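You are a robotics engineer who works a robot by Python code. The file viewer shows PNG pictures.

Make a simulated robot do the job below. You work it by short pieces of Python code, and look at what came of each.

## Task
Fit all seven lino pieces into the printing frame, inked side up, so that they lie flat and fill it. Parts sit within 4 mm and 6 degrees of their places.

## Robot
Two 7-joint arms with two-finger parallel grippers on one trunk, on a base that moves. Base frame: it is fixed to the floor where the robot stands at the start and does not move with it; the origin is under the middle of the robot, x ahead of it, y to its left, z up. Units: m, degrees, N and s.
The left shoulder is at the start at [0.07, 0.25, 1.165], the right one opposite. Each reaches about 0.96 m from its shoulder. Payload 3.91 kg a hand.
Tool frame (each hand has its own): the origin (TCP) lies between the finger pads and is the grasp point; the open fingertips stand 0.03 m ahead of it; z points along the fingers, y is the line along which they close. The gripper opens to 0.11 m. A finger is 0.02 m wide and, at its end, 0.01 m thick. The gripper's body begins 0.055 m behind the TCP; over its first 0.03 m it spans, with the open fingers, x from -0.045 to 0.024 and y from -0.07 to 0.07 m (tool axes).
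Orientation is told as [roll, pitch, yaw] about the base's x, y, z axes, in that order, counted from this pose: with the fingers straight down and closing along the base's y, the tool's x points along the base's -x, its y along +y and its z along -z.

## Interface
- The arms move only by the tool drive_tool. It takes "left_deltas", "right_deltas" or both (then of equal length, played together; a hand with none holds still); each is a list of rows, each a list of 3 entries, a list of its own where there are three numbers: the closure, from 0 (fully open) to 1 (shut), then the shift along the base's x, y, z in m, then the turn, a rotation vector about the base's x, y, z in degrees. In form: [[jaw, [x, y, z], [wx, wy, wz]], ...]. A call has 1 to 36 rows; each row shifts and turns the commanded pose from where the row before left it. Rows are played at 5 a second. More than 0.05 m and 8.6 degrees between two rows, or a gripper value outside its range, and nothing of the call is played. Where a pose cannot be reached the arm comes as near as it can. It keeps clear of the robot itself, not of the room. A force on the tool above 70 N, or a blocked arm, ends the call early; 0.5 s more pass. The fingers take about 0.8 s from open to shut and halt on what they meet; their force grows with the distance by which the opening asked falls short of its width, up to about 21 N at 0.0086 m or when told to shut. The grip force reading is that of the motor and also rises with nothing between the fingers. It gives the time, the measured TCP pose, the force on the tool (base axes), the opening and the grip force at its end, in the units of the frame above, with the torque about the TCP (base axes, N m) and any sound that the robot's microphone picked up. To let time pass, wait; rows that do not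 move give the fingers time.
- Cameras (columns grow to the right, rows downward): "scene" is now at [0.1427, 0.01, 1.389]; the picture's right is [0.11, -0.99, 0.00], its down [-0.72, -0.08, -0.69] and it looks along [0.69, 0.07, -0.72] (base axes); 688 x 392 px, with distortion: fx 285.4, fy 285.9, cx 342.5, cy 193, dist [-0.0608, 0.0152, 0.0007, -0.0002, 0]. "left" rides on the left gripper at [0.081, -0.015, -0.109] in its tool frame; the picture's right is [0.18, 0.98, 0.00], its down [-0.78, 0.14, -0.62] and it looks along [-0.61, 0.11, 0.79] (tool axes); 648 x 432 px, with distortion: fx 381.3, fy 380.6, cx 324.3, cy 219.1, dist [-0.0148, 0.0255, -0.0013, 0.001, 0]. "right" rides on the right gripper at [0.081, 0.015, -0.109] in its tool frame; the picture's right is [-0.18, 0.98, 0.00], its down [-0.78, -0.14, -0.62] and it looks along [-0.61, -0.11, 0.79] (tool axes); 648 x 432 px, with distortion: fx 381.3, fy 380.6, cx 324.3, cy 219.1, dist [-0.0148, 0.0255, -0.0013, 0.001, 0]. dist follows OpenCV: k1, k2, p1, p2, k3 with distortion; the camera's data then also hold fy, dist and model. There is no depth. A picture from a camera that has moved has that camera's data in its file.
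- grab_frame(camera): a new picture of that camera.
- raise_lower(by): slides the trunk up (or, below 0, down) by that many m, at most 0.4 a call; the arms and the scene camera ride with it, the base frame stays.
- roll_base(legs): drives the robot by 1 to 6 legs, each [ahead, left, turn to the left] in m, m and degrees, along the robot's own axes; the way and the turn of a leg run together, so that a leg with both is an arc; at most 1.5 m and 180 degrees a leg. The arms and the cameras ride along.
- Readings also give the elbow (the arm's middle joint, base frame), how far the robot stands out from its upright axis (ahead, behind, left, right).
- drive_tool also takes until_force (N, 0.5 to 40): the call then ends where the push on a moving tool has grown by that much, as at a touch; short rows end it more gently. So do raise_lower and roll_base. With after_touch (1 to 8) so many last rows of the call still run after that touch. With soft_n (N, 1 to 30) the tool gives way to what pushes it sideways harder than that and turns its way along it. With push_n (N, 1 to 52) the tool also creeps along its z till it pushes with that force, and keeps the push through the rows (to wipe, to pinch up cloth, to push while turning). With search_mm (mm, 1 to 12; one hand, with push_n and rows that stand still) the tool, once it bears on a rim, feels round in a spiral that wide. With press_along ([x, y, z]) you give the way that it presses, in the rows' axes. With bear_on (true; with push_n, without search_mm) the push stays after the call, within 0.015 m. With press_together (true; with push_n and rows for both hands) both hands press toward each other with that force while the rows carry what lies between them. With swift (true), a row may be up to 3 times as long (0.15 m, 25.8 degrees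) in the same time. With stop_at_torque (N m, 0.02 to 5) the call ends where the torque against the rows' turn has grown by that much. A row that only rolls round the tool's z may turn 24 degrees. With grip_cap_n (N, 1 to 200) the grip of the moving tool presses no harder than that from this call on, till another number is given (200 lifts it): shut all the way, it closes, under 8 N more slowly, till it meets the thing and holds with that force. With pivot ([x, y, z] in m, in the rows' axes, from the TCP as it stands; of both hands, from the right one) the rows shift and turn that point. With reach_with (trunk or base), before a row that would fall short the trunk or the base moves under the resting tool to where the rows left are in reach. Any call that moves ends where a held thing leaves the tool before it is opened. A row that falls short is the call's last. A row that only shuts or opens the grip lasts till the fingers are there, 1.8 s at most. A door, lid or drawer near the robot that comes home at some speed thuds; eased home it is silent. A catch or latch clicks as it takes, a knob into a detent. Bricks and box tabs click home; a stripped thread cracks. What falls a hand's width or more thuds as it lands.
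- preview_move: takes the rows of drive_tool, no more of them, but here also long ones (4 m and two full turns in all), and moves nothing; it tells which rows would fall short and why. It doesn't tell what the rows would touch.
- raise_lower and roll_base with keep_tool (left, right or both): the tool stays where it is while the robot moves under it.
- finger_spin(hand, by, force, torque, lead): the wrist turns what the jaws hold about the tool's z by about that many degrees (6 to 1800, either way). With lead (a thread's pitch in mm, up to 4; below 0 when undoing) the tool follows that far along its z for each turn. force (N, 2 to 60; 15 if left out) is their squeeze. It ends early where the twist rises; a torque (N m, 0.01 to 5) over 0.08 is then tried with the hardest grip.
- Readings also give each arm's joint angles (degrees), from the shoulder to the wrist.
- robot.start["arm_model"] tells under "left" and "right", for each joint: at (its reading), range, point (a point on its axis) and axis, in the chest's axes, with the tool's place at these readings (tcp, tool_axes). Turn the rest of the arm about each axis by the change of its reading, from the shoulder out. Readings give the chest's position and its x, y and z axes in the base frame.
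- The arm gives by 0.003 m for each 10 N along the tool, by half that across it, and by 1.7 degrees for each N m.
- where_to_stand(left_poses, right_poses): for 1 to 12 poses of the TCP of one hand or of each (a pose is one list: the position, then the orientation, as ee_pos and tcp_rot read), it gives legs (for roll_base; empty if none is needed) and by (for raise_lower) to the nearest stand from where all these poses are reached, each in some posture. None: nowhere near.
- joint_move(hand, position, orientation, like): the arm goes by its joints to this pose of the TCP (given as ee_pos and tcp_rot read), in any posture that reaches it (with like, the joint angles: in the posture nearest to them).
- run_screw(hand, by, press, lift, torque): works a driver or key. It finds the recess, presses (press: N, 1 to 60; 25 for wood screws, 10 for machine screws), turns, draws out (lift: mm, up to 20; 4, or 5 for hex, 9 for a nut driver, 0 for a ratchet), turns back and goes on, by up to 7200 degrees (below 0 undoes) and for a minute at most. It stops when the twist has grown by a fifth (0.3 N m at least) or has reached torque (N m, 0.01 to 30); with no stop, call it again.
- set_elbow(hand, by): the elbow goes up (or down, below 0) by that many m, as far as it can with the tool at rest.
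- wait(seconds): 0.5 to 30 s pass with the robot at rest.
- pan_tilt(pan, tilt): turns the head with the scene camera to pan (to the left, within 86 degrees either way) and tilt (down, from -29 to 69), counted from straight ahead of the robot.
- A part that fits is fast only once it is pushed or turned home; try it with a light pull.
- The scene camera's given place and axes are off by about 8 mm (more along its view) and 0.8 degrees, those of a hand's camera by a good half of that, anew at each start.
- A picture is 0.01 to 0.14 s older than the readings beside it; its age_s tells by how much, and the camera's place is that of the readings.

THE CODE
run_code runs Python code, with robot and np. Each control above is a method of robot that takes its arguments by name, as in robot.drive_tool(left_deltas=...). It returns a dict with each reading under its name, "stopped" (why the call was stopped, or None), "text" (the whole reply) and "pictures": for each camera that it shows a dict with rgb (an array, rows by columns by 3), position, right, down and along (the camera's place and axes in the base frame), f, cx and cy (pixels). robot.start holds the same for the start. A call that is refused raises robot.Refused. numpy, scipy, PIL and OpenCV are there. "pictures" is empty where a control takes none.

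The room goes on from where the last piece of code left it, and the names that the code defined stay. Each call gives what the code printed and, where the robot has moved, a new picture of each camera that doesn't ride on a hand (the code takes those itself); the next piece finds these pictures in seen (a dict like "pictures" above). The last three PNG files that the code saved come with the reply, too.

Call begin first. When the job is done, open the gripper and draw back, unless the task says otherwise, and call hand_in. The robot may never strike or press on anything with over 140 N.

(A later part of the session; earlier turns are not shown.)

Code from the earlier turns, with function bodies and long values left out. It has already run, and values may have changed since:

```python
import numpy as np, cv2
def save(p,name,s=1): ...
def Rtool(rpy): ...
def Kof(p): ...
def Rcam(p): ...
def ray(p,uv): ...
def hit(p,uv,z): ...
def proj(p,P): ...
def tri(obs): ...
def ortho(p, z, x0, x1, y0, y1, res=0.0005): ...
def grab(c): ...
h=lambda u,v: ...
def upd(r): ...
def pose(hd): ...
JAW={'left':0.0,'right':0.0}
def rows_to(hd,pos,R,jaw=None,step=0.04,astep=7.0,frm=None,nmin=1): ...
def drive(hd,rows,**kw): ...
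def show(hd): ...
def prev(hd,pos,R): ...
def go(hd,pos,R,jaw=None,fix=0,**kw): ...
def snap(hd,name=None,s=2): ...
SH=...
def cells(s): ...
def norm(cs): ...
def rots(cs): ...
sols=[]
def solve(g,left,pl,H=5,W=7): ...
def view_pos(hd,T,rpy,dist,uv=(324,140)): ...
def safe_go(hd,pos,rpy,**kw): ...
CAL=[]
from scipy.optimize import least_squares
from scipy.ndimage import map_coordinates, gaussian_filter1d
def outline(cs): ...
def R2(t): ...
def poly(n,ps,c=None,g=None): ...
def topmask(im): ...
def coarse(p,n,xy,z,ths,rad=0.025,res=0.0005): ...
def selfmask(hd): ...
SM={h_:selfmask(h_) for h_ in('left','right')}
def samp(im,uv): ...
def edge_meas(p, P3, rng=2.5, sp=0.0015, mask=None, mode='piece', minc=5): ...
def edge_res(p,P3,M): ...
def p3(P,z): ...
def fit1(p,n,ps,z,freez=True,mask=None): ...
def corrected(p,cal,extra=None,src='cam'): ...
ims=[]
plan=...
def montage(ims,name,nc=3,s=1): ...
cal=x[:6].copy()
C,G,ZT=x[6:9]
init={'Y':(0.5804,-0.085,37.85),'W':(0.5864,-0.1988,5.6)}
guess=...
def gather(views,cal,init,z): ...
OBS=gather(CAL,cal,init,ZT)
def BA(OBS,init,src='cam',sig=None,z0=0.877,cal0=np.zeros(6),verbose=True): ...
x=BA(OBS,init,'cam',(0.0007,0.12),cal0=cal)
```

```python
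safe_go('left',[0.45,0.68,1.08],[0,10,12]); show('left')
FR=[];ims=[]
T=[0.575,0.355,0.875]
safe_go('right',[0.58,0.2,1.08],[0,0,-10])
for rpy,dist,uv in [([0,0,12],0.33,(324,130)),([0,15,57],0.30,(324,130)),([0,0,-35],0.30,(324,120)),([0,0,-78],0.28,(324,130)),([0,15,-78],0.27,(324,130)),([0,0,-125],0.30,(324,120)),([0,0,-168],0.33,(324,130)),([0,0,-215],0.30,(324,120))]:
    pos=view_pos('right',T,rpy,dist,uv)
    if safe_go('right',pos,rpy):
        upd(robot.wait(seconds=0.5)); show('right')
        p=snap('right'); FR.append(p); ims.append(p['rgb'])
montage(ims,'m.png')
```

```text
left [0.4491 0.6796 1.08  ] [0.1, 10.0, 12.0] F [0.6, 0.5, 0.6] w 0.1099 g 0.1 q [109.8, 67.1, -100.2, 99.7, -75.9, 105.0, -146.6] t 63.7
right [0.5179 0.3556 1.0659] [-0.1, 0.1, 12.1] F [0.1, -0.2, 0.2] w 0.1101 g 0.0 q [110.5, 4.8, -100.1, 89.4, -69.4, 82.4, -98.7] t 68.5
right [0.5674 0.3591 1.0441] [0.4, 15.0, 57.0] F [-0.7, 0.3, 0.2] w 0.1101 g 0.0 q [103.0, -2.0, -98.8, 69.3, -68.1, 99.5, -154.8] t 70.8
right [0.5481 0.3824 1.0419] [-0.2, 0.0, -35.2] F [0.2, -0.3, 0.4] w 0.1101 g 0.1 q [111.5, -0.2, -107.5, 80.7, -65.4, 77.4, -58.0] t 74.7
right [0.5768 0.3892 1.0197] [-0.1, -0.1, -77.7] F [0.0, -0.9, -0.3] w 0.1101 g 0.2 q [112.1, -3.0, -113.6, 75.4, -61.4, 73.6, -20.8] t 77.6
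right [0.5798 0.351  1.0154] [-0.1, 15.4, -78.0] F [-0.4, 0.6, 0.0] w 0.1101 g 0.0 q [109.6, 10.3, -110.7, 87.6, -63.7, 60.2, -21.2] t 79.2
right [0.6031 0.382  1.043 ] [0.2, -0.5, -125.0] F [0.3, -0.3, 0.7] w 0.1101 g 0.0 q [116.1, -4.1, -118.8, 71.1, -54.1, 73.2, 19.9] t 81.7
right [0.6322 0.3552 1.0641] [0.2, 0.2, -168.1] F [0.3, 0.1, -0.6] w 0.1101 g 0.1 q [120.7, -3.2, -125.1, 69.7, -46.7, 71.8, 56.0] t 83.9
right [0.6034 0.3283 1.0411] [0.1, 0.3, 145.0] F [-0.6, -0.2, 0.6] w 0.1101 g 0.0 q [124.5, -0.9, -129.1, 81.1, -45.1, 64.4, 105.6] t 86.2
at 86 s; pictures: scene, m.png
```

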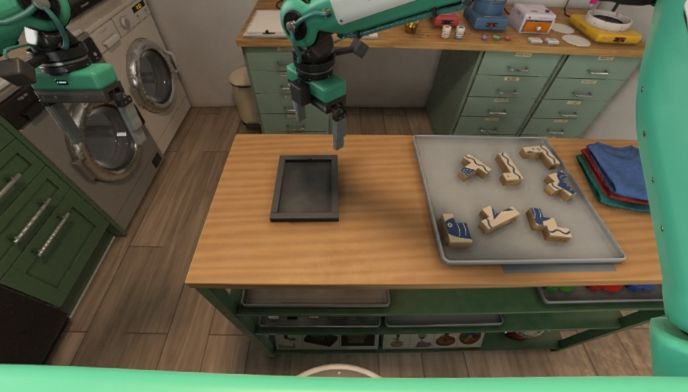

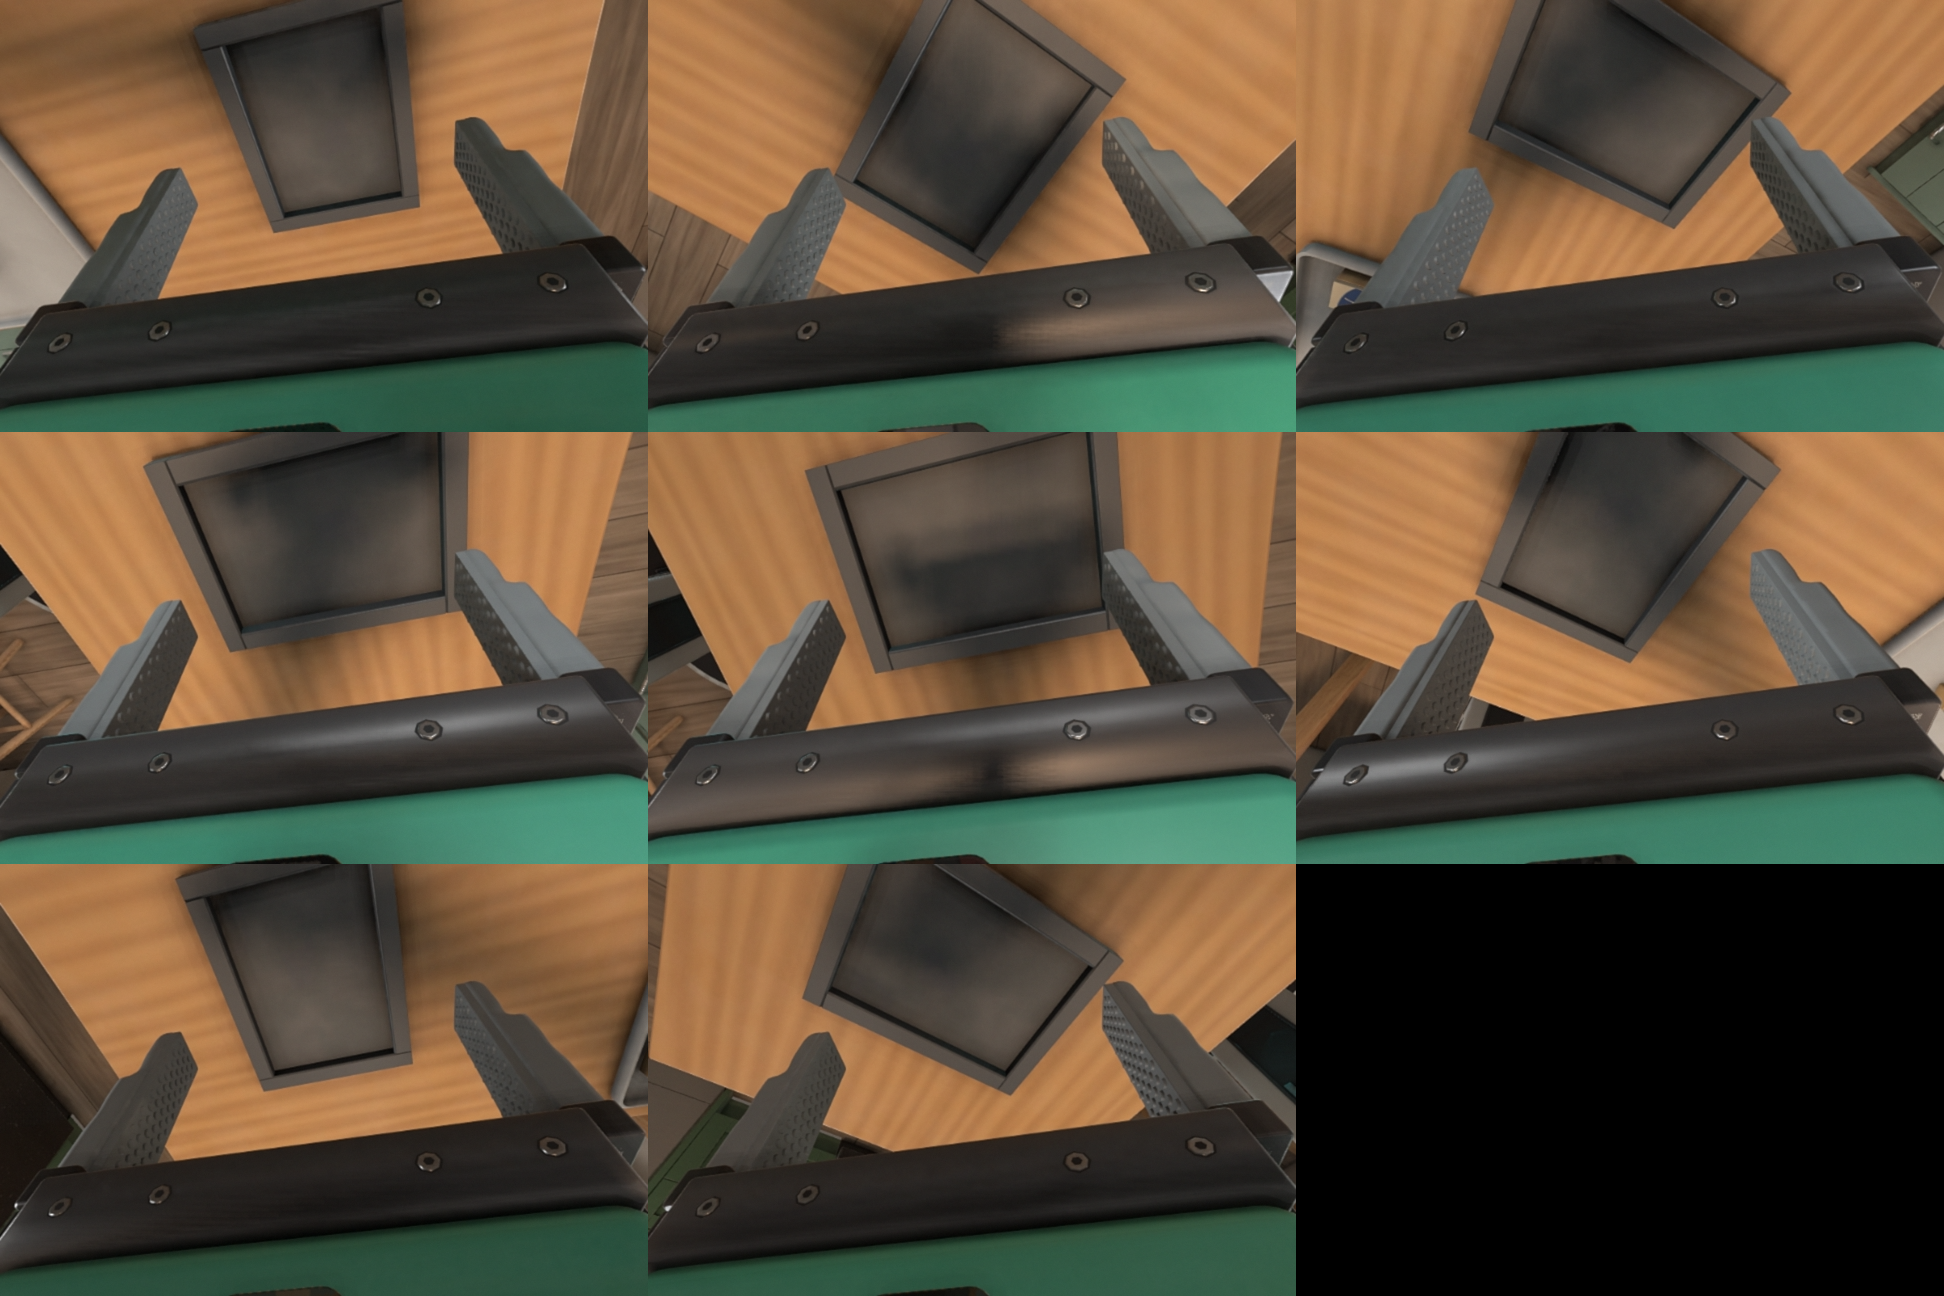

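```python
# a common tool-based camera model, with the cell fixed to 24 mm later on
xt=BA(OBS,init,'tcp',(0.0004,0.07),cal0=cal,verbose=False)
xc=BA(OBS,init,'cam',(0.0005,0.07),cal0=cal,verbose=False)
et=xt[30:].reshape(-1,6); ec=xc[30:].reshape(-1,6)
print([np.corrcoef(et[:,i],ec[:,i])[0,1].round(2) for i in range(6)])
calT=xt[:6].copy(); calC=xc[:6].copy()
def cam(p): return corrected(p,calT,src='tcp')
os_=[ortho(cam(p),0.872,0.44,0.71,0.23,0.48,0.0004) for p in FR]
montage([np.clip(o.astype(float)*1.6,0,255).astype(np.uint8) for o in os_[:6]],'m.png')
save(np.clip(FR[3]['rgb'][0:240,130:490].astype(float)*1.8,0,255).astype(np.uint8),'z.png',4)
```

```text
tcp cal [1.83 2.06 1.33] [0.208 0.388 0.441] C,G,z [ 23.952   0.386 878.7  ] rms px 0.165
sd [0.26 0.71 0.94] [0.051 0.057 0.067] [0.033 0.017 1.14 ]
{'Y': [0.5812, -0.085, 37.8684], 'W': [0.587, -0.1968, 5.5226], 'P': [0.5242, 0.0095, 13.3239], 'T': [0.7308, -0.0408, -39.5456], 'L': [0.7476, -0.1344, 19.6317], 'F': [0.7246, -0.2553, 32.0399], 'V': [0.8312, -0.2322, 22.2001]}
[0.34 0.31 0.29 0.06 0.04 0.05]
cam cal [2.51 1.61 2.67] [0.12  0.176 0.472] C,G,z [ 23.946   0.384 877.029] rms px 0.169
sd [0.28 0.79 1.06] [0.052 0.062 0.075] [0.037 0.017 1.29 ]
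{'Y': [0.5808, -0.0853, 37.6846], 'W': [0.5863, -0.1971, 5.3925], 'P': [0.5243, 0.0091, 13.1518], 'T': [0.7305, -0.0415, -39.6702], 'L': [0.7471, -0.1351, 19.4851], 'F': [0.7239, -0.2559, 31.8864], 'V': [0.8305, -0.2331, 22.0469]}
[0.41 0.54 0.5  0.05 0.04 0.04]
[np.float64(0.43), np.float64(0.22), np.float64(-0.05), np.float64(0.2), np.float64(0.41), np.float64(0.6)]
at 86 s; pictures: m.png, z.png
```

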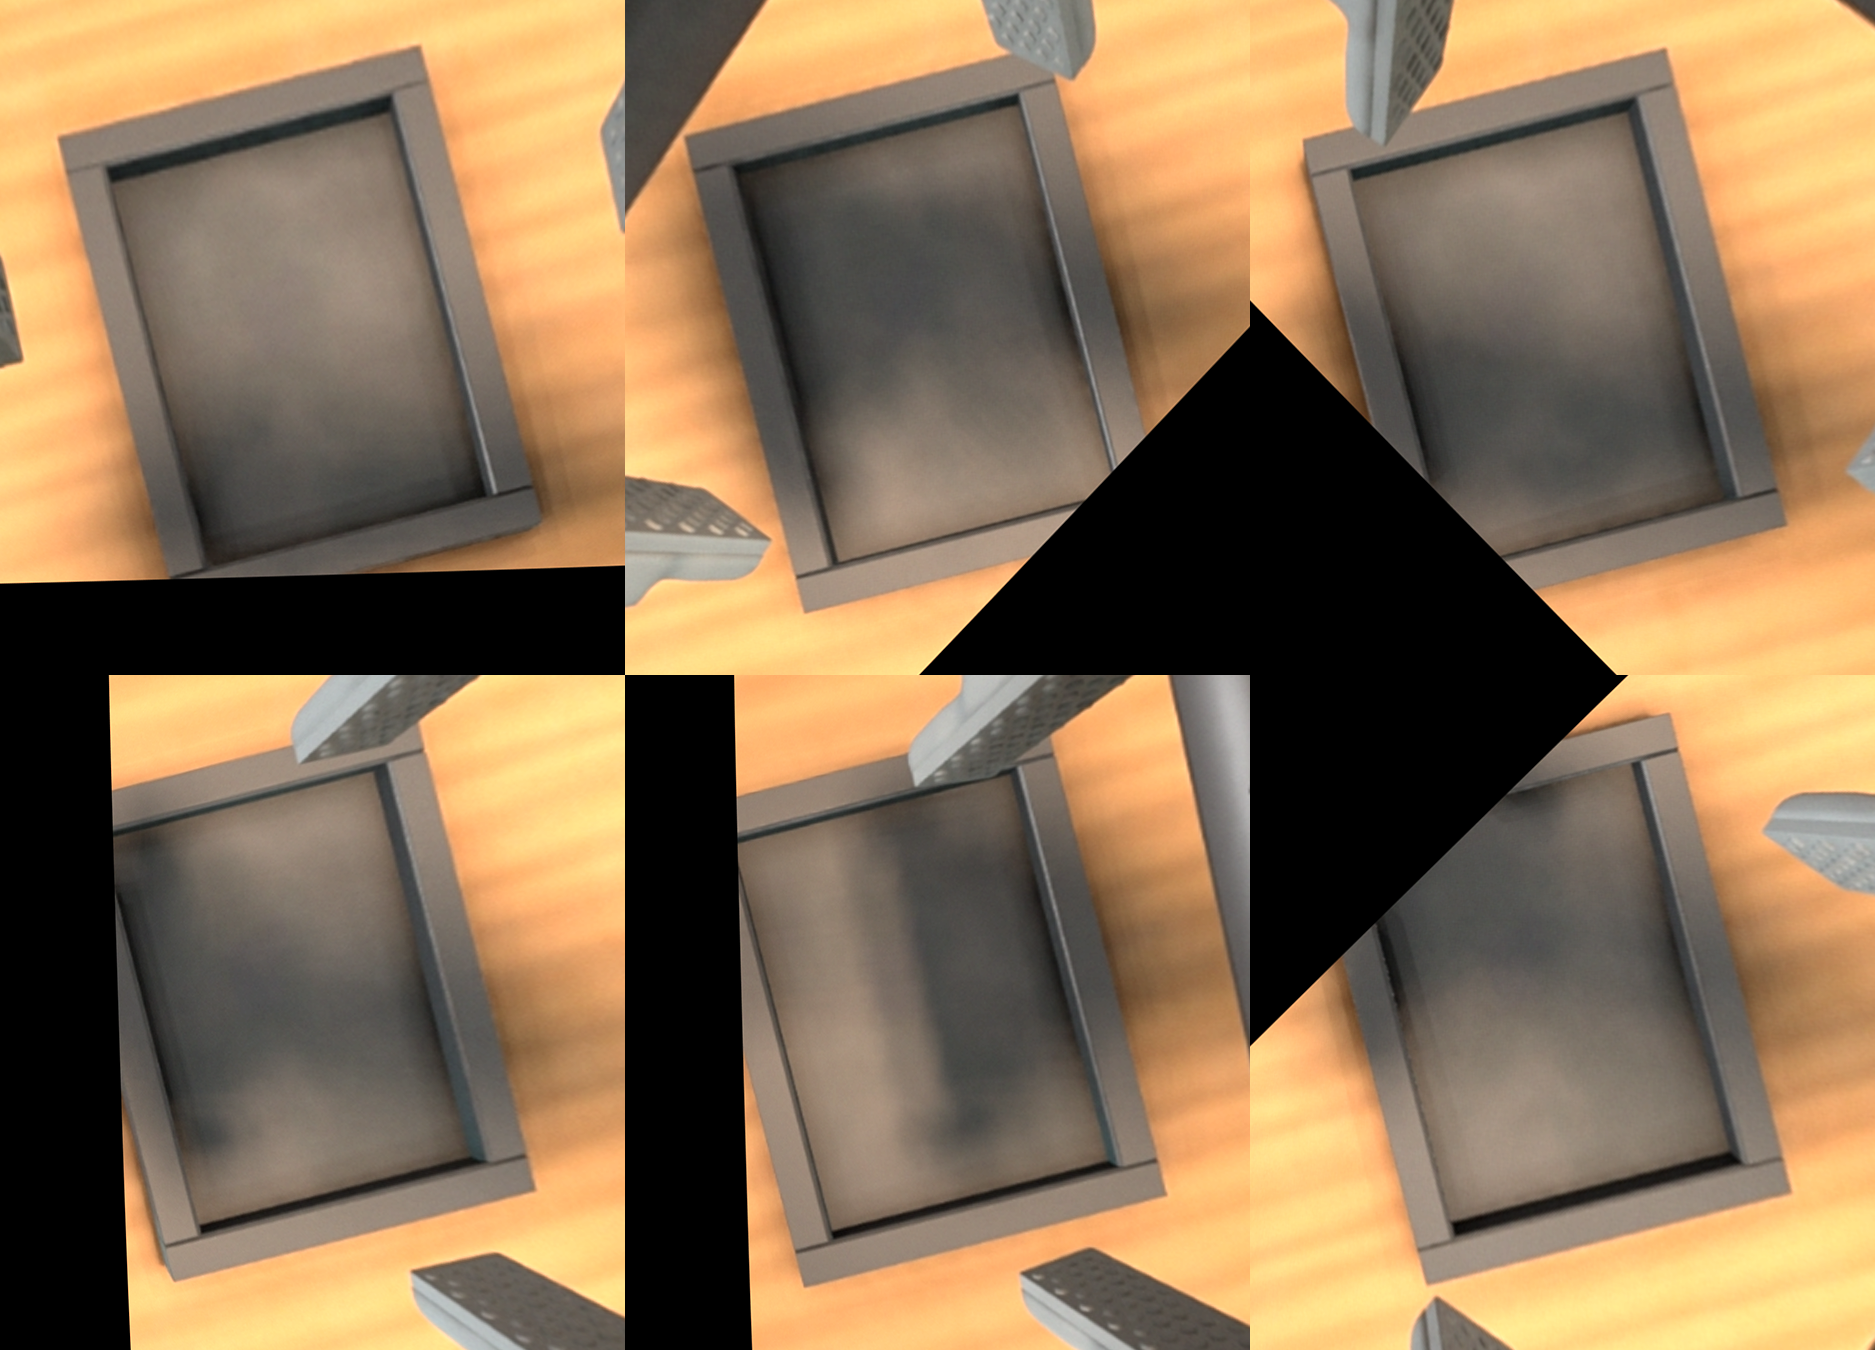

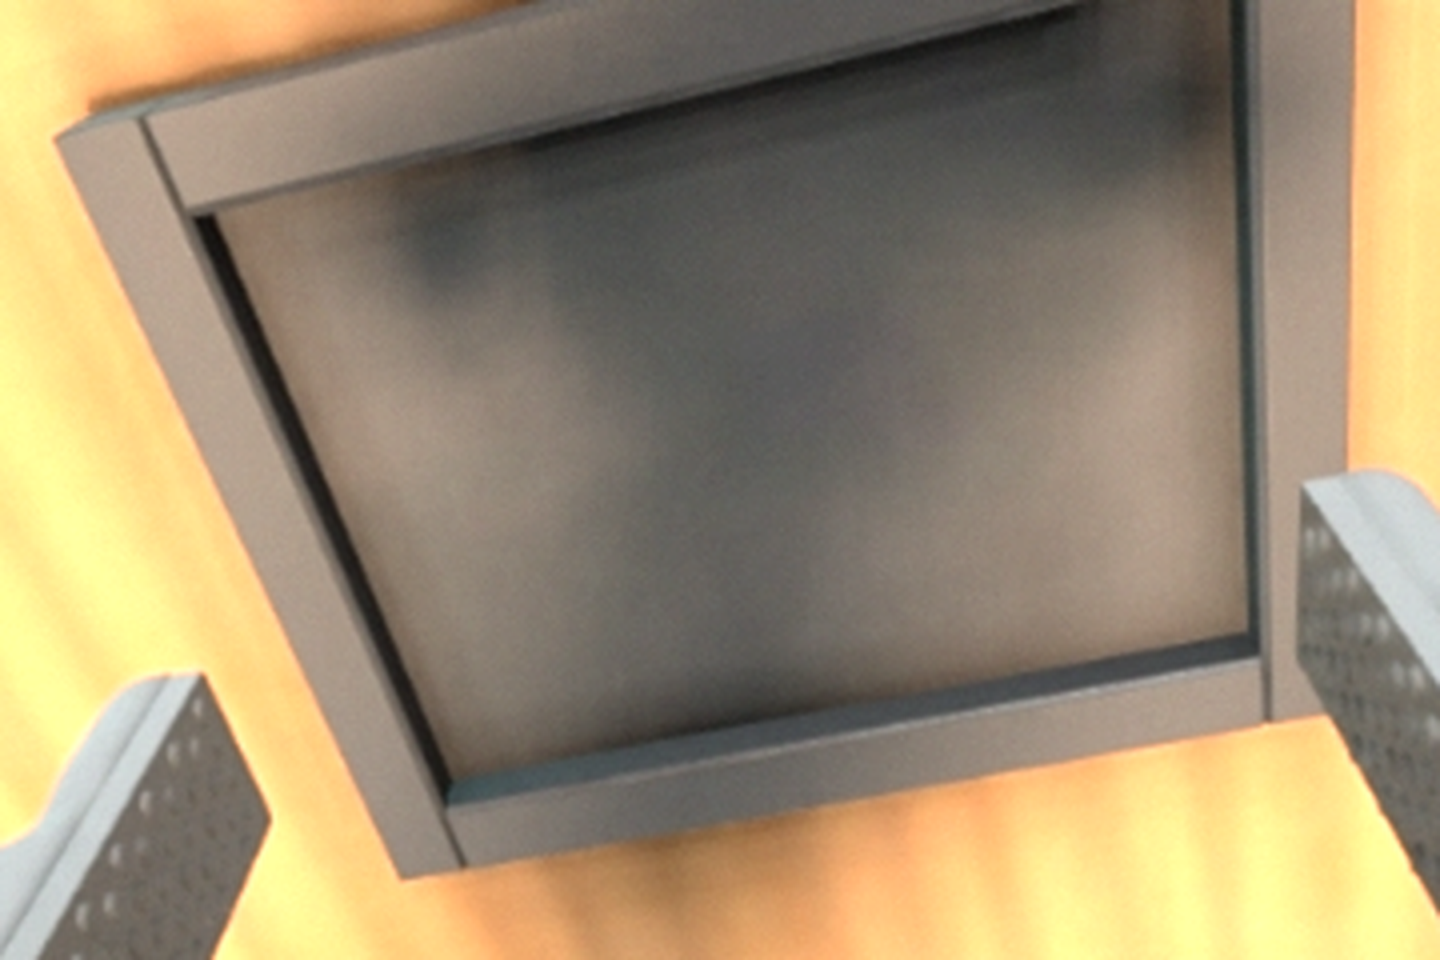

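```python
def rect(ps,a,b): return np.array([[-a,-b],[a,-b],[a,b],[-a,b]])@R2(ps[2]).T+np.array(ps[:2])
def frame_meas(q,fp,rng):
    P=p3(rect(fp[:3],fp[3],fp[4]),fp[5]); M=edge_meas(q,P,rng,sp=0.003,mode='any',minc=10)
    keep=[]
    for m in M:
        i=int(m[0]);d=P[(i+1)%4]-P[i];nout=np.array([d[1],-d[0],0])/np.linalg.norm(d)
        keep.append((q['position']-P[i])@nout<-0.003)
    return M[np.array(keep,bool)]
fp=np.array([0.579,0.3595,14.0,0.098,0.0745,0.872])
for rng in(6,3,2):
    Ms=[frame_meas(cam(p),fp,rng) for p in FR]
    def f(x):
        return np.concatenate([edge_res(corrected(p,calT,x[6+6*i:12+6*i],'tcp'),p3(rect(x[:3],x[3],x[4]),x[5]),M)/0.8 for i,(p,M) in enumerate(zip(FR,Ms))]+[x[6:]/np.array(([0.0004]*3+[0.07]*3)*len(FR))])
    r=least_squares(f,np.r_[fp,np.zeros(6*len(FR))],x_scale=[1e-3,1e-3,1,1e-3,1e-3,1e-3]+([0.0004]*3+[0.07]*3)*len(FR),loss='soft_l1',f_scale=1.5);fp=r.x[:6];print(fp.round(5),np.median(abs(r.fun)))
ex=r.x[6:].reshape(-1,6); print((ex*[1e3,1e3,1e3,1,1,1]).round(2))
FRq=[corrected(p,calT,e,'tcp') for p,e in zip(FR,ex)]
import matplotlib; matplotlib.use('Agg'); import matplotlib.pyplot as plt
fig,ax=plt.subplots(4,1,figsize=(16,14))
for si,(nl,half,oth) in enumerate([((1,0),fp[3],0.05),((-1,0),fp[3],0.05),((0,1),fp[4],0.07),((0,-1),fp[4],0.07)]):
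    nn=R2(fp[2])@np.array(nl,float);tt=np.array([-nn[1],nn[0]]); ds=np.arange(-0.028,0.004,0.0001)
    for vi,q in enumerate(FRq):
        prs=[]
        for t in np.arange(-oth,oth,0.002):
            uv=proj(q,p3(fp[:2]+np.outer(half+ds,nn)+t*tt,fp[5]))
            if uv.min()<2 or uv[:,0].max()>645 or uv[:,1].max()>429 or SM['right'][uv[:,1].astype(int),uv[:,0].astype(int)].any(): continue
            prs.append(samp(q['rgb'],uv)[:,0])
        if len(prs)>10:
            o=q['position']; sl=((half-0.014)-(o[:2]-fp[:2])@nn)/(o[2]-fp[5])
            ax[si].plot((half+ds)*1e3,np.mean(prs,0),label=f'{vi} slope {sl:.2f}')
    ax[si].legend();ax[si].set_ylim(10,130);ax[si].grid();ax[si].set_xticks(np.arange(round(half*1e3)-28,half*1e3+4,1))
plt.tight_layout();plt.savefig('p.png')
```

```text
[ 0.5799   0.36007 14.20137  0.10064  0.07653  0.86661] 0.08987380885323369
[ 0.57993  0.36003 14.20008  0.10072  0.07658  0.86648] 0.0854598283085487
[ 0.57986  0.36007 14.20155  0.10063  0.07653  0.86664] 0.09225129016524289
[[-0.3  -0.13  0.06 -0.02  0.05 -0.05]
 [ 0.11 -0.26  0.42 -0.03 -0.04 -0.  ]
 [ 0.58 -0.29 -0.03 -0.05 -0.07  0.02]
 [-0.62  0.03  0.12  0.01  0.11 -0.  ]
 [ 0.51  0.33 -0.05  0.04 -0.08 -0.03]
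 [ 0.24  0.07 -1.07  0.05 -0.08  0.01]
 [ 0.02  0.32 -0.22  0.05 -0.03 -0.05]
 [-0.72 -0.06  0.33  0.01  0.1   0.09]]
Traceback (most recent call last):
  File "code19", line 18, in <module>
    import matplotlib; matplotlib.use('Agg'); import matplotlib.pyplot as plt
    ^^^^^^^^^^^^^^^^^
ModuleNotFoundError: No module named 'matplotlib'
at 86 s; pictures: none, as the robot has not moved
```

```python
cols=[(255,0,0),(0,160,0),(0,0,255),(200,150,0),(200,0,200),(0,180,180),(0,0,0),(130,130,130)]
pan=[]
for si,(nl,half,oth) in enumerate([((1,0),fp[3],0.05),((-1,0),fp[3],0.05),((0,1),fp[4],0.07),((0,-1),fp[4],0.07)]):
    nn=R2(fp[2])@np.array(nl,float);tt=np.array([-nn[1],nn[0]]); d0=round(half*1e3)-26; ds=(d0+np.arange(0,30,0.1))*1e-3
    im=np.full((350,1500,3),255,np.uint8)
    for k in range(30):
        cv2.line(im,(k*50,0),(k*50,350),(220,220,220),1);cv2.putText(im,str(d0+k),(k*50+2,345),0,0.5,(0,0,0),1)
    for vi,q in enumerate(FRq):
        prs=[]
        for t in np.arange(-oth,oth,0.002):
            uv=proj(q,p3(fp[:2]+np.outer(ds,nn)+t*tt,fp[5]))
            if uv.min()<2 or uv[:,0].max()>645 or uv[:,1].max()>429 or SM['right'][uv[:,1].astype(int),uv[:,0].astype(int)].any(): continue
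            prs.append(samp(q['rgb'],uv)[:,0])
        if len(prs)>10:
            o=q['position']; sl=((half-0.015)-(o[:2]-fp[:2])@nn)/(o[2]-fp[5])
            cv2.polylines(im,[np.c_[np.arange(300)*5,350-np.mean(prs,0)*2.8].astype(np.int32)],False,cols[vi],1,cv2.LINE_AA)
            cv2.putText(im,f'{vi} slope {sl:.2f}',(900,200+vi*16),0,0.5,cols[vi],1)
    pan.append(im)
save(np.vstack(pan),'p.png')
```

```text
at 86 s; pictures: p.png
```

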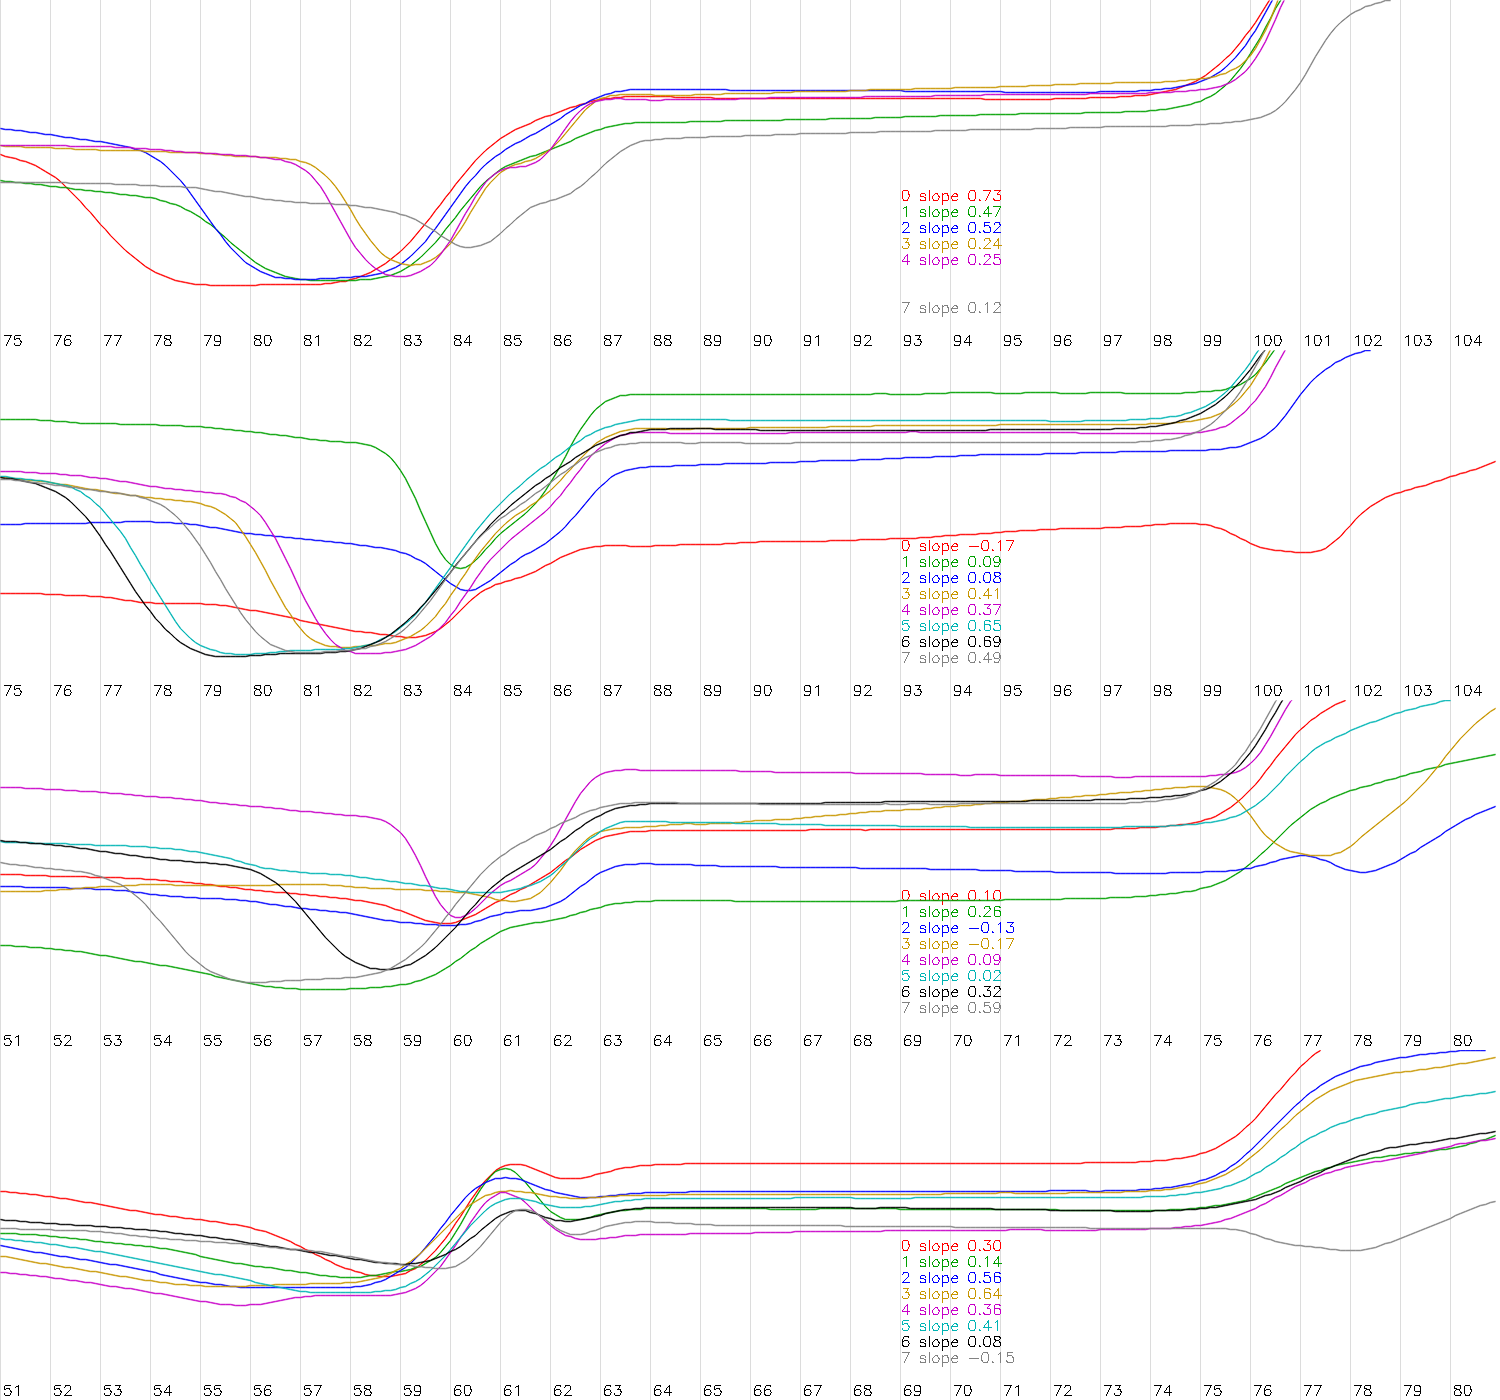

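```python
FP=fp.copy()
def jaw_for(w): return float(np.clip(1-w/0.11,0,1))
def setjaw(hd,w,n=1,**kw): return drive(hd,[[jaw_for(w),[0,0,0],[0,0,0]]]*n,**kw)
def rel(hd,d=(0,0,0),w=(0,0,0),n=1,**kw):
    return drive(hd,[[JAW[hd],(np.array(d,float)/n).tolist(),(np.array(w,float)/n).tolist()]]*n,**kw)
def rest(t=0.6): return upd(robot.wait(seconds=t))
go('right',[0.58,0.36,0.96],[0,0,-75.8],jaw=jaw_for(0.03)); show('right')
go('right',[0.58,0.36,0.897],[0,0,-75.8],step=0.02); rest(); show('right')
r=rel('right',(0,0,-0.016),n=16,until_force=2.5); show('right'); rest(); show('right')
print(r['text'])
p=snap('right','right.png')
```

```text
right [0.5774 0.3608 0.9592] [-0.1, -0.3, -75.7] F [-0.2, -0.2, 0.0] w 0.03 g 0.0 q [105.6, 1.3, -113.1, 80.5, -70.1, 71.3, -19.4] t 90.5
right [0.5798 0.3593 0.8985] [-0.2, 0.0, -76.0] F [-0.4, -0.1, 0.3] w 0.03 g 0.0 q [100.5, 0.1, -116.7, 79.1, -73.3, 66.2, -19.1] t 92.3
STOPPED stopped in row 13 (right hand): the force on the tool changed by as much as was asked; the commanded pose now lies on the row's line, as far along as the tool got
right [0.5806 0.3595 0.8854] [-0.2, 0.0, -76.0] F [0.5, 0.1, 0.5] w 0.03 g 0.1 q [99.6, -0.1, -117.2, 78.8, -74.0, 65.6, -18.9] t 95.3
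right [0.5807 0.3595 0.8854] [-0.2, 0.0, -76.0] F [0.8, 0.2, -0.4] w 0.03 g 0.0 q [99.6, -0.1, -117.2, 78.8, -74.0, 65.6, -18.9] t 95.9
clock: 95.3
left_ee_pos: [0.45, 0.6806, 1.0803]
left_tcp_rot: [0.0, 10.0, 12.0]
left_ft_force: [0.7, 0.1, 0.0]
left_ft_torque: [-0.04, 0.01, -0.02]
left_width: 0.1099
left_gripper_force: 0.0
left_joint angles: [111.8, 67.0, -102.7, 100.0, -75.2, 104.2, -146.6]
left_elbow: [0.1269, 0.7954, 1.2293]
right_ee_pos: [0.5806, 0.3595, 0.8854]
right_tcp_rot: [-0.2, 0.0, -76.0]
right_ft_force: [0.5, 0.1, 0.5]
right_ft_torque: [0.0, -0.03, 0.0]
right_width: 0.03
right_gripper_force: 0.1
right_joint angles: [99.6, -0.1, -117.2, 78.8, -74.0, 65.6, -18.9]
right_elbow: [0.5299, 0.0178, 1.2265]
right joints allow a turn about the tool's z of: [210.0, -150.0]
trunk travel left (down, up): [-0.603, 0.337]
robot x, y, heading: [0.0217, 0.1507, 11.9]
stands out: [0.643, 0.29, 0.688, 0.316]
chest position: [0.0297, 0.151, 1.1678]
chest axes: [[0.9781, 0.208, -0.004], [-0.208, 0.9781, -0.0019], [0.0035, 0.0027, 1.0]]
head pan, tilt: [-0.1, 49.9]
stopped in row 13 (right hand): the force on the tool changed by as much as was asked; the commanded pose now lies on the row's line, as far along as the tool got
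at 96 s; pictures: scene, right.png
```

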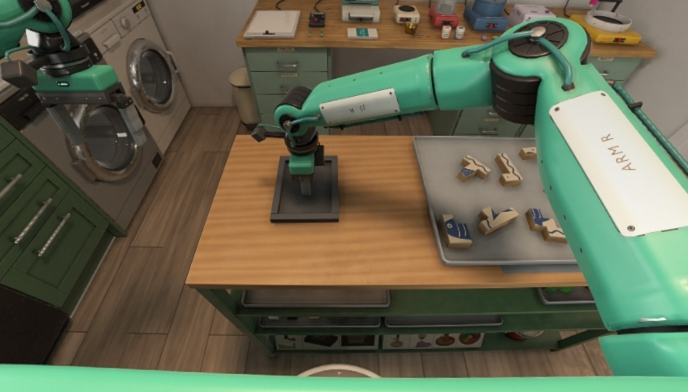

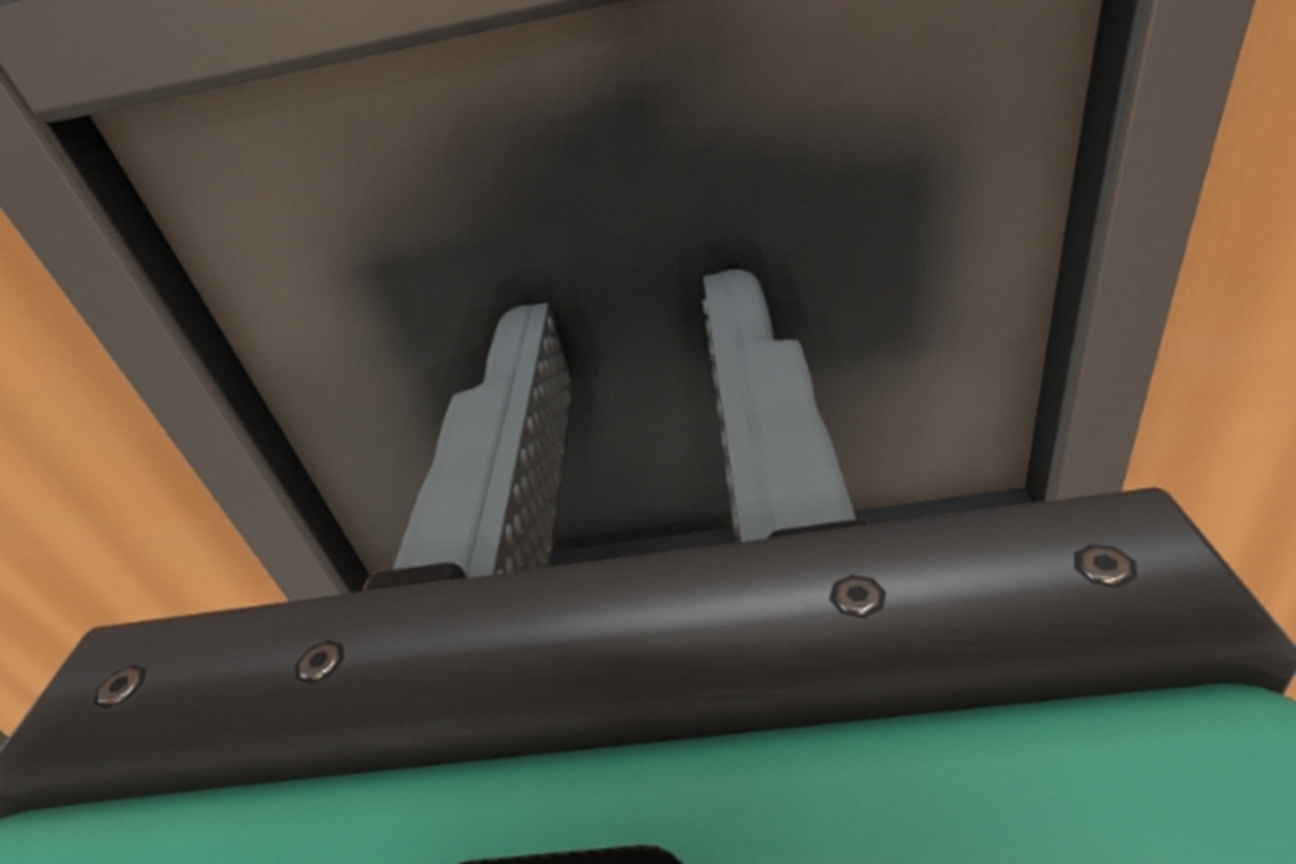

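```python
for i in range(2):
    rel('right',(0,0,-0.0005)); rest(); show('right')
rel('right',(0,0,0.03),n=2); rest(); show('right')
C=0.02395;G=0.000386;ZT=0.8787
init={n:tuple(xt[9+3*i:12+3*i]) for i,n in enumerate(init)}
RES=0.0002;NT=330
gi=(NT-np.arange(2*NT+1))*RES; LX,LY=np.meshgrid(gi,gi,indexing='ij'); LP=np.c_[LX.ravel(),LY.ravel()]
TEX={}
for n in SH:
    acc=np.zeros((2*NT+1,2*NT+1,3));ws=np.zeros((2*NT+1,2*NT+1));cnt=0
    for p,m,M in OBS:
        if m!=n: continue
        q=cam(p); r=least_squares(lambda x:edge_res(q,p3(poly(n,x[:3]),x[3]),M),np.r_[init[n],ZT],x_scale=[1e-3,1e-3,1,1e-3]);xx=r.x
        uv=proj(q,p3(LP@R2(xx[2]).T+xx[:2],xx[3])).astype(np.float32).reshape(2*NT+1,2*NT+1,2)
        im=cv2.remap(p['rgb'],uv[...,0],uv[...,1],cv2.INTER_CUBIC).astype(float)
        ok=cv2.remap(1-SM['right'],uv[...,0],uv[...,1],cv2.INTER_NEAREST)
        dist=np.linalg.norm(q['position']-np.r_[xx[:2],xx[3]]); w=ok*(0.25/dist)**4
        acc+=im*w[...,None];ws+=w;cnt+=1
    TEX[n]=(acc/np.maximum(ws,1e-9)[...,None]).astype(np.uint8); print(n,cnt)
FEAT={};vis=[]
for n in SH:
    t=TEX[n].astype(np.float32); lum=cv2.GaussianBlur((t[...,0]+t[...,1])/2,(0,0),1.5)
    inside=np.zeros(lum.shape,np.uint8);P=poly(n,(0,0,0));cv2.fillPoly(inside,[np.round(np.c_[NT-P[:,1]/RES,NT-P[:,0]/RES]).astype(np.int32)],1)
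    dt=cv2.distanceTransform(inside,cv2.DIST_L2,5)*RES
    gy=cv2.Sobel(lum,cv2.CV_32F,0,1)/8;gx=cv2.Sobel(lum,cv2.CV_32F,1,0)/8
    E=cv2.Canny(lum.astype(np.uint8),30,55,L2gradient=True)>0; E&=dt>0.0022
    gm=np.hypot(gx,gy);pts=[]
    ii,jj=np.nonzero(E)
    for k in np.argsort(-gm[ii,jj]):
        i,j=ii[k],jj[k]
        if any((i-a_)**2+(j-b_)**2<36 for a_,b_,_,_ in pts): continue
        ni,nj=-gy[i,j]/gm[i,j],-gx[i,j]/gm[i,j]
        g3=map_coordinates(gm,[[i-ni*1.5,i,i+ni*1.5],[j-nj*1.5,j,j+nj*1.5]],order=1); de=np.clip(1.5*0.5*(g3[0]-g3[2])/(g3[0]-2*g3[1]+g3[2]-1e-9),-1,1)
        pts.append((i+ni*de,j+nj*de,ni,nj))
    A=np.array(pts); F=np.c_[(NT-A[:,0])*RES,(NT-A[:,1])*RES,-A[:,2],-A[:,3],np.ones(len(A))]
    B=[]
    for i in range(len(P)):
        a_,b_=P[i],P[(i+1)%len(P)];L=np.linalg.norm(b_-a_);d=(b_-a_)/L;no=np.array([d[1],-d[0]])
        for s in np.arange(0.0025,L-0.0024,0.0015):
            X=a_+d*s; 
            vals=[lum[int(round(NT-Y[0]/RES)),int(round(NT-Y[1]/RES))] for Y in (X-no*0.0015,X-no*0.0025,X-no*0.0015+d*0.0012,X-no*0.0015-d*0.0012)]
            if min(vals)>135: B.append((*X,*no,0))
    FEAT[n]=np.vstack([F,B])
    v=TEX[n].copy()
    for f_ in FEAT[n]: cv2.circle(v,(int(NT-f_[1]/RES),int(NT-f_[0]/RES)),2,(255,0,0) if f_[4] else (0,200,0),-1)
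    vis.append(v); print(n,len(F),len(B))
montage(vis,'m.png',4,0.7)
```

```text
right [0.5807 0.3595 0.8854] [-0.2, 0.0, -76.0] F [-0.4, -0.2, -0.6] w 0.03 g 0.2 q [99.6, -0.1, -117.2, 78.8, -74.0, 65.6, -18.9] t 96.8
right [0.5807 0.3595 0.8853] [-0.1, 0.0, -76.0] F [0.2, 0.0, 2.2] w 0.0302 g 0.0 q [99.6, -0.1, -117.2, 78.8, -74.0, 65.5, -18.9] t 97.7
right [0.5797 0.3598 0.9141] [-0.2, 0.0, -76.0] F [-0.1, 0.1, 0.0] w 0.0301 g 0.1 q [101.8, 0.6, -115.5, 79.7, -72.6, 67.7, -19.1] t 99.2
P 2
Y 13
W 13
L 4
T 4
V 3
F 4
P 158 70
Y 95 127
W 157 79
L 146 140
T 197 110
V 184 146
F 132 76
at 99 s; pictures: scene, m.png
```

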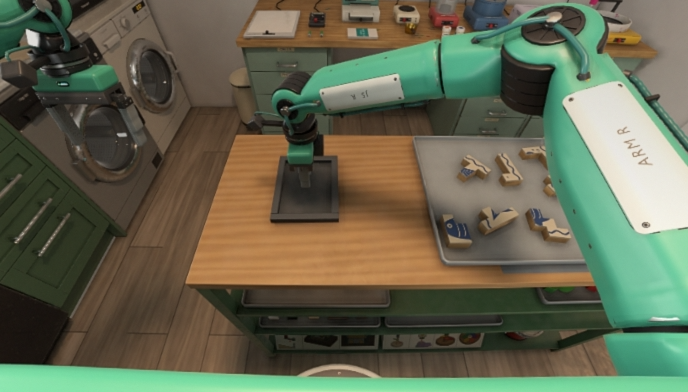

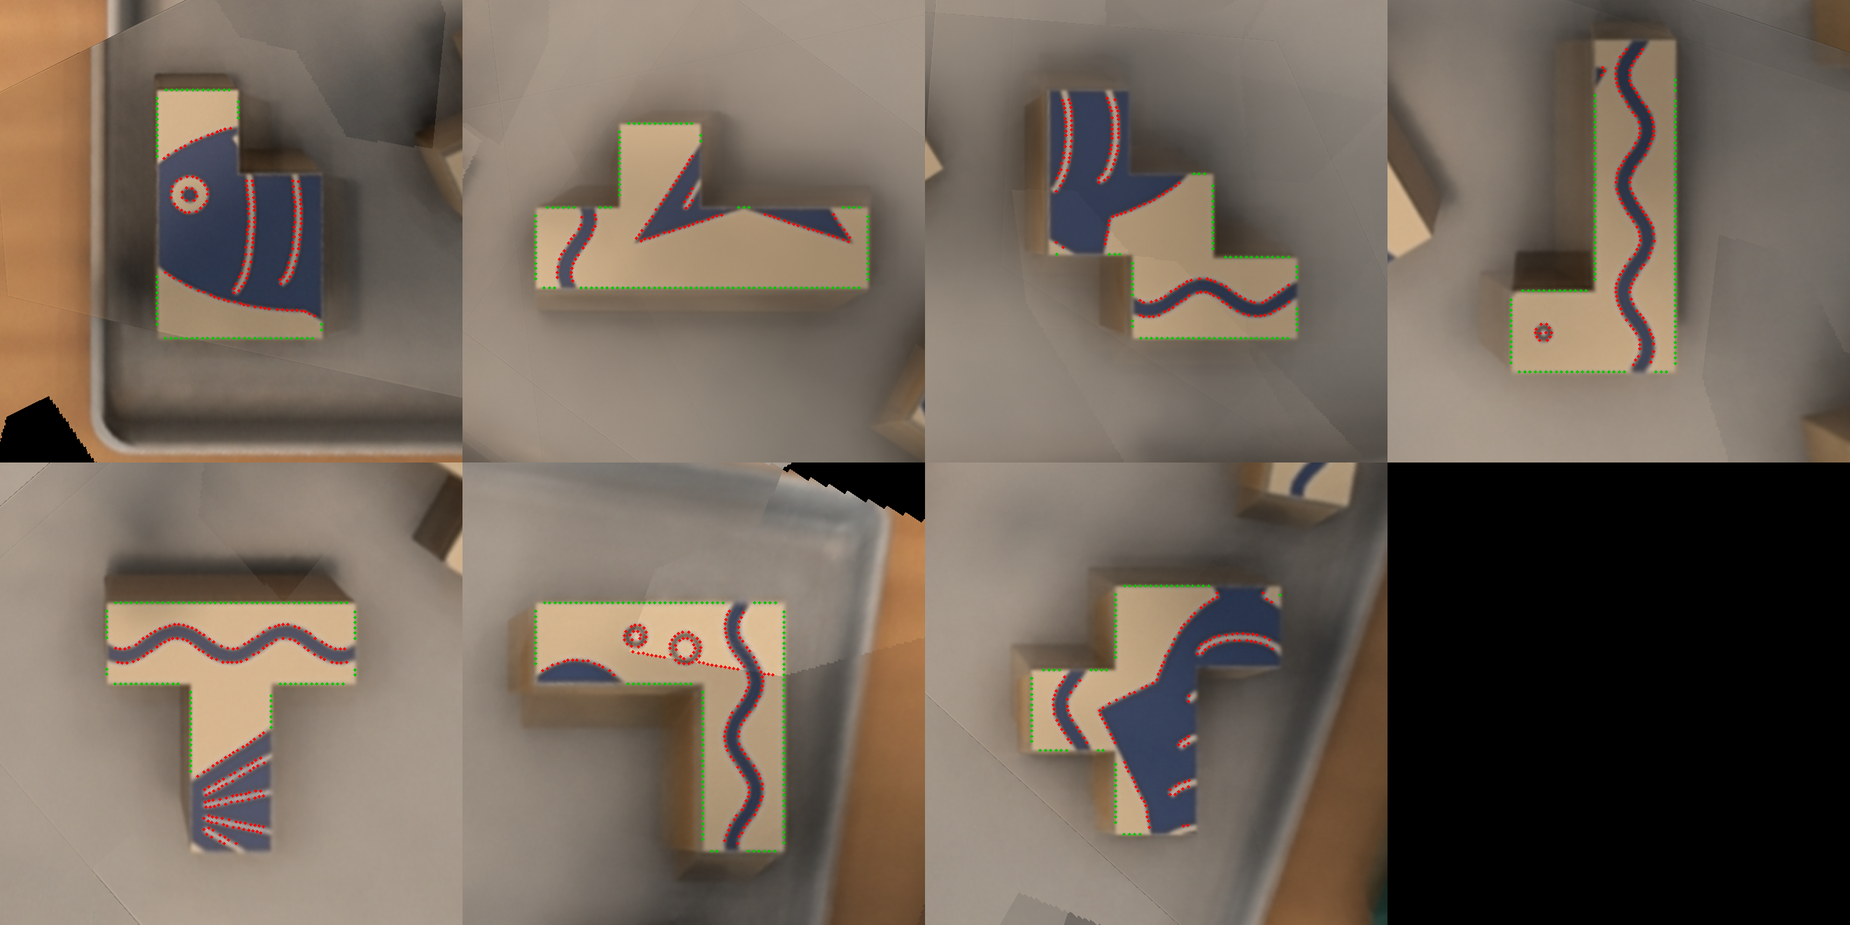

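```python
for n in SH:
    F=FEAT[n];X=F[:,:2]+F[:,2:4]*0.0006
    c=TEX[n][np.round(NT-X[:,0]/RES).astype(int),np.round(NT-X[:,1]/RES).astype(int)].astype(float)
    FEAT[n]=F[(F[:,4]==0)|(c[:,0]-c[:,2]<32)]
g2,pl2=sols[1]
PHI=FP[2]+90
def pic2w(r,c): return FP[:2]+R2(PHI)@(np.array([2-r,3-c])*C)
GOAL={n:(*pic2w(*np.mean(q,0)),PHI+90*k) for n,(k,q) in pl2.items()}
# grasp: row, col, closing (h or v), width in cells, yaw at the frame
GR={'T':(1.2,5,'h',1,-75.8),'Y':(3.0,5.5,'h',2,-75.8),'F':(0.5,2.95,'v',2,-165.8),'W':(3.5,4,'v',2,14.2),'P':(2,1,'v',3,14.2),'L':(3.5,-0.03,'v',2,-165.8),'V':(1,0,'v',3,14.2)}
def grasp_local(n):
    r,c,_,w,yaw=GR[n]; g=GOAL[n]
    return R2(-g[2])@(pic2w(r,c)-np.array(g[:2])),yaw-g[2],w*C-2*G
def draw_layout(poses,x0,x1,y0,y1,res=0.0003,bg=None,extra=0.012):
    xs=np.arange(x1,x0,-res);ys=np.arange(y1,y0,-res);X,Y=np.meshgrid(xs,ys,indexing='ij')
    im=np.full(X.shape+(3,),60,np.uint8) if bg is None else bg.copy()
    px=lambda P:np.round(np.c_[(y1-P[:,1])/res,(x1-P[:,0])/res]).astype(np.int32)
    for n,ps in poses.items():
        if bg is None:
            Lc=(np.c_[X.ravel(),Y.ravel()]-ps[:2])@R2(ps[2]);t=cv2.remap(TEX[n],(NT-Lc[:,1]/RES).reshape(X.shape).astype(np.float32),(NT-Lc[:,0]/RES).reshape(X.shape).astype(np.float32),cv2.INTER_LINEAR)
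            m=np.zeros(X.shape,np.uint8);cv2.fillPoly(m,[px(poly(n,ps))],1);im[m>0]=t[m>0]
    for n,ps in poses.items():
        gl,dy,w=grasp_local(n);cen=np.array(ps[:2])+R2(ps[2])@gl;yaw=ps[2]+dy
        for s in(-1,1):
            cv2.polylines(im,[px(rect((*(cen+R2(yaw)@[0,s*(w/2+0.005+extra/2)]),yaw),0.01,0.005))],True,(255,0,0),1)
        cv2.putText(im,n,tuple(px(cen[None])[0].tolist()),0,0.8,(0,200,0),2)
    return im,px
im,px=draw_layout(GOAL,0.46,0.70,0.25,0.47,extra=0); cv2.polylines(im,[px(rect(FP,0.0845,0.0605))],True,(255,255,255),1); save(im,'lay.png')
im,px=draw_layout(init,0.46,0.88,-0.33,0.07,0.0005,bg=np.maximum(ortho(cam(CAL[7]),0.87,0.46,0.88,-0.33,0.07,0.0005),0))
for n,ps in init.items(): cv2.polylines(im,[px(poly(n,ps))],True,(0,255,0),1)
save(im,'lay2.png')
for n in GR: print(n,np.round(GOAL[n],4),'pick yaw',round(init[n][2]+grasp_local(n)[1],1),grasp_local(n))
# thickness: overlay prisms
q=cam(CAL[0]); v=cv2.resize(q['rgb'][50:200,130:450],None,fx=5,fy=5,interpolation=cv2.INTER_CUBIC)
for n in 'YW':
    xx,M,f=fit1(q,n,init[n],ZT)
    for dz,col in((0.018,(255,0,0)),(0.020,(0,255,0)),(0.022,(0,0,255))):
        for u in (proj(q,p3(poly(n,xx),xx[3]-dz))-[130,50]+.5)*5-.5: cv2.circle(v,tuple(np.round(u).astype(int).tolist()),2,col,-1)
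save(v,'z.png')
```

```text
T [  0.6181   0.4043 104.2016] pick yaw -219.5 (array([-0.01437,  0.     ]), np.float64(-180.0015513011785), 0.023178)
Y [  0.6484   0.3626 194.2016] pick yaw -232.1 (array([0.007185, 0.00958 ]), np.float64(-270.0015513011785), 0.047127999999999996)
F [  0.5786   0.3845 374.2016] pick yaw -508.0 (array([-0.0059875,  0.011975 ]), np.float64(-540.0015513011786), 0.047127999999999996)
W [  0.6055   0.3369 104.2016] pick yaw -84.5 (array([-0.007185, -0.00479 ]), np.float64(-90.00155130117851), 0.047127999999999996)
P [  0.5439   0.346  104.2016] pick yaw -76.7 (array([0.00479, 0.00958]), np.float64(-90.00155130117851), 0.071078)
L [  0.5486   0.3077 374.2016] pick yaw -520.4 (array([-0.0294585,  0.007185 ]), np.float64(-540.0015513011786), 0.047127999999999996)
V [  0.5159   0.3785 194.2016] pick yaw -157.8 (array([0.01437, 0.00958]), np.float64(-180.00155130117852), 0.071078)
at 99 s; pictures: lay.png, lay2.png, z.png
```

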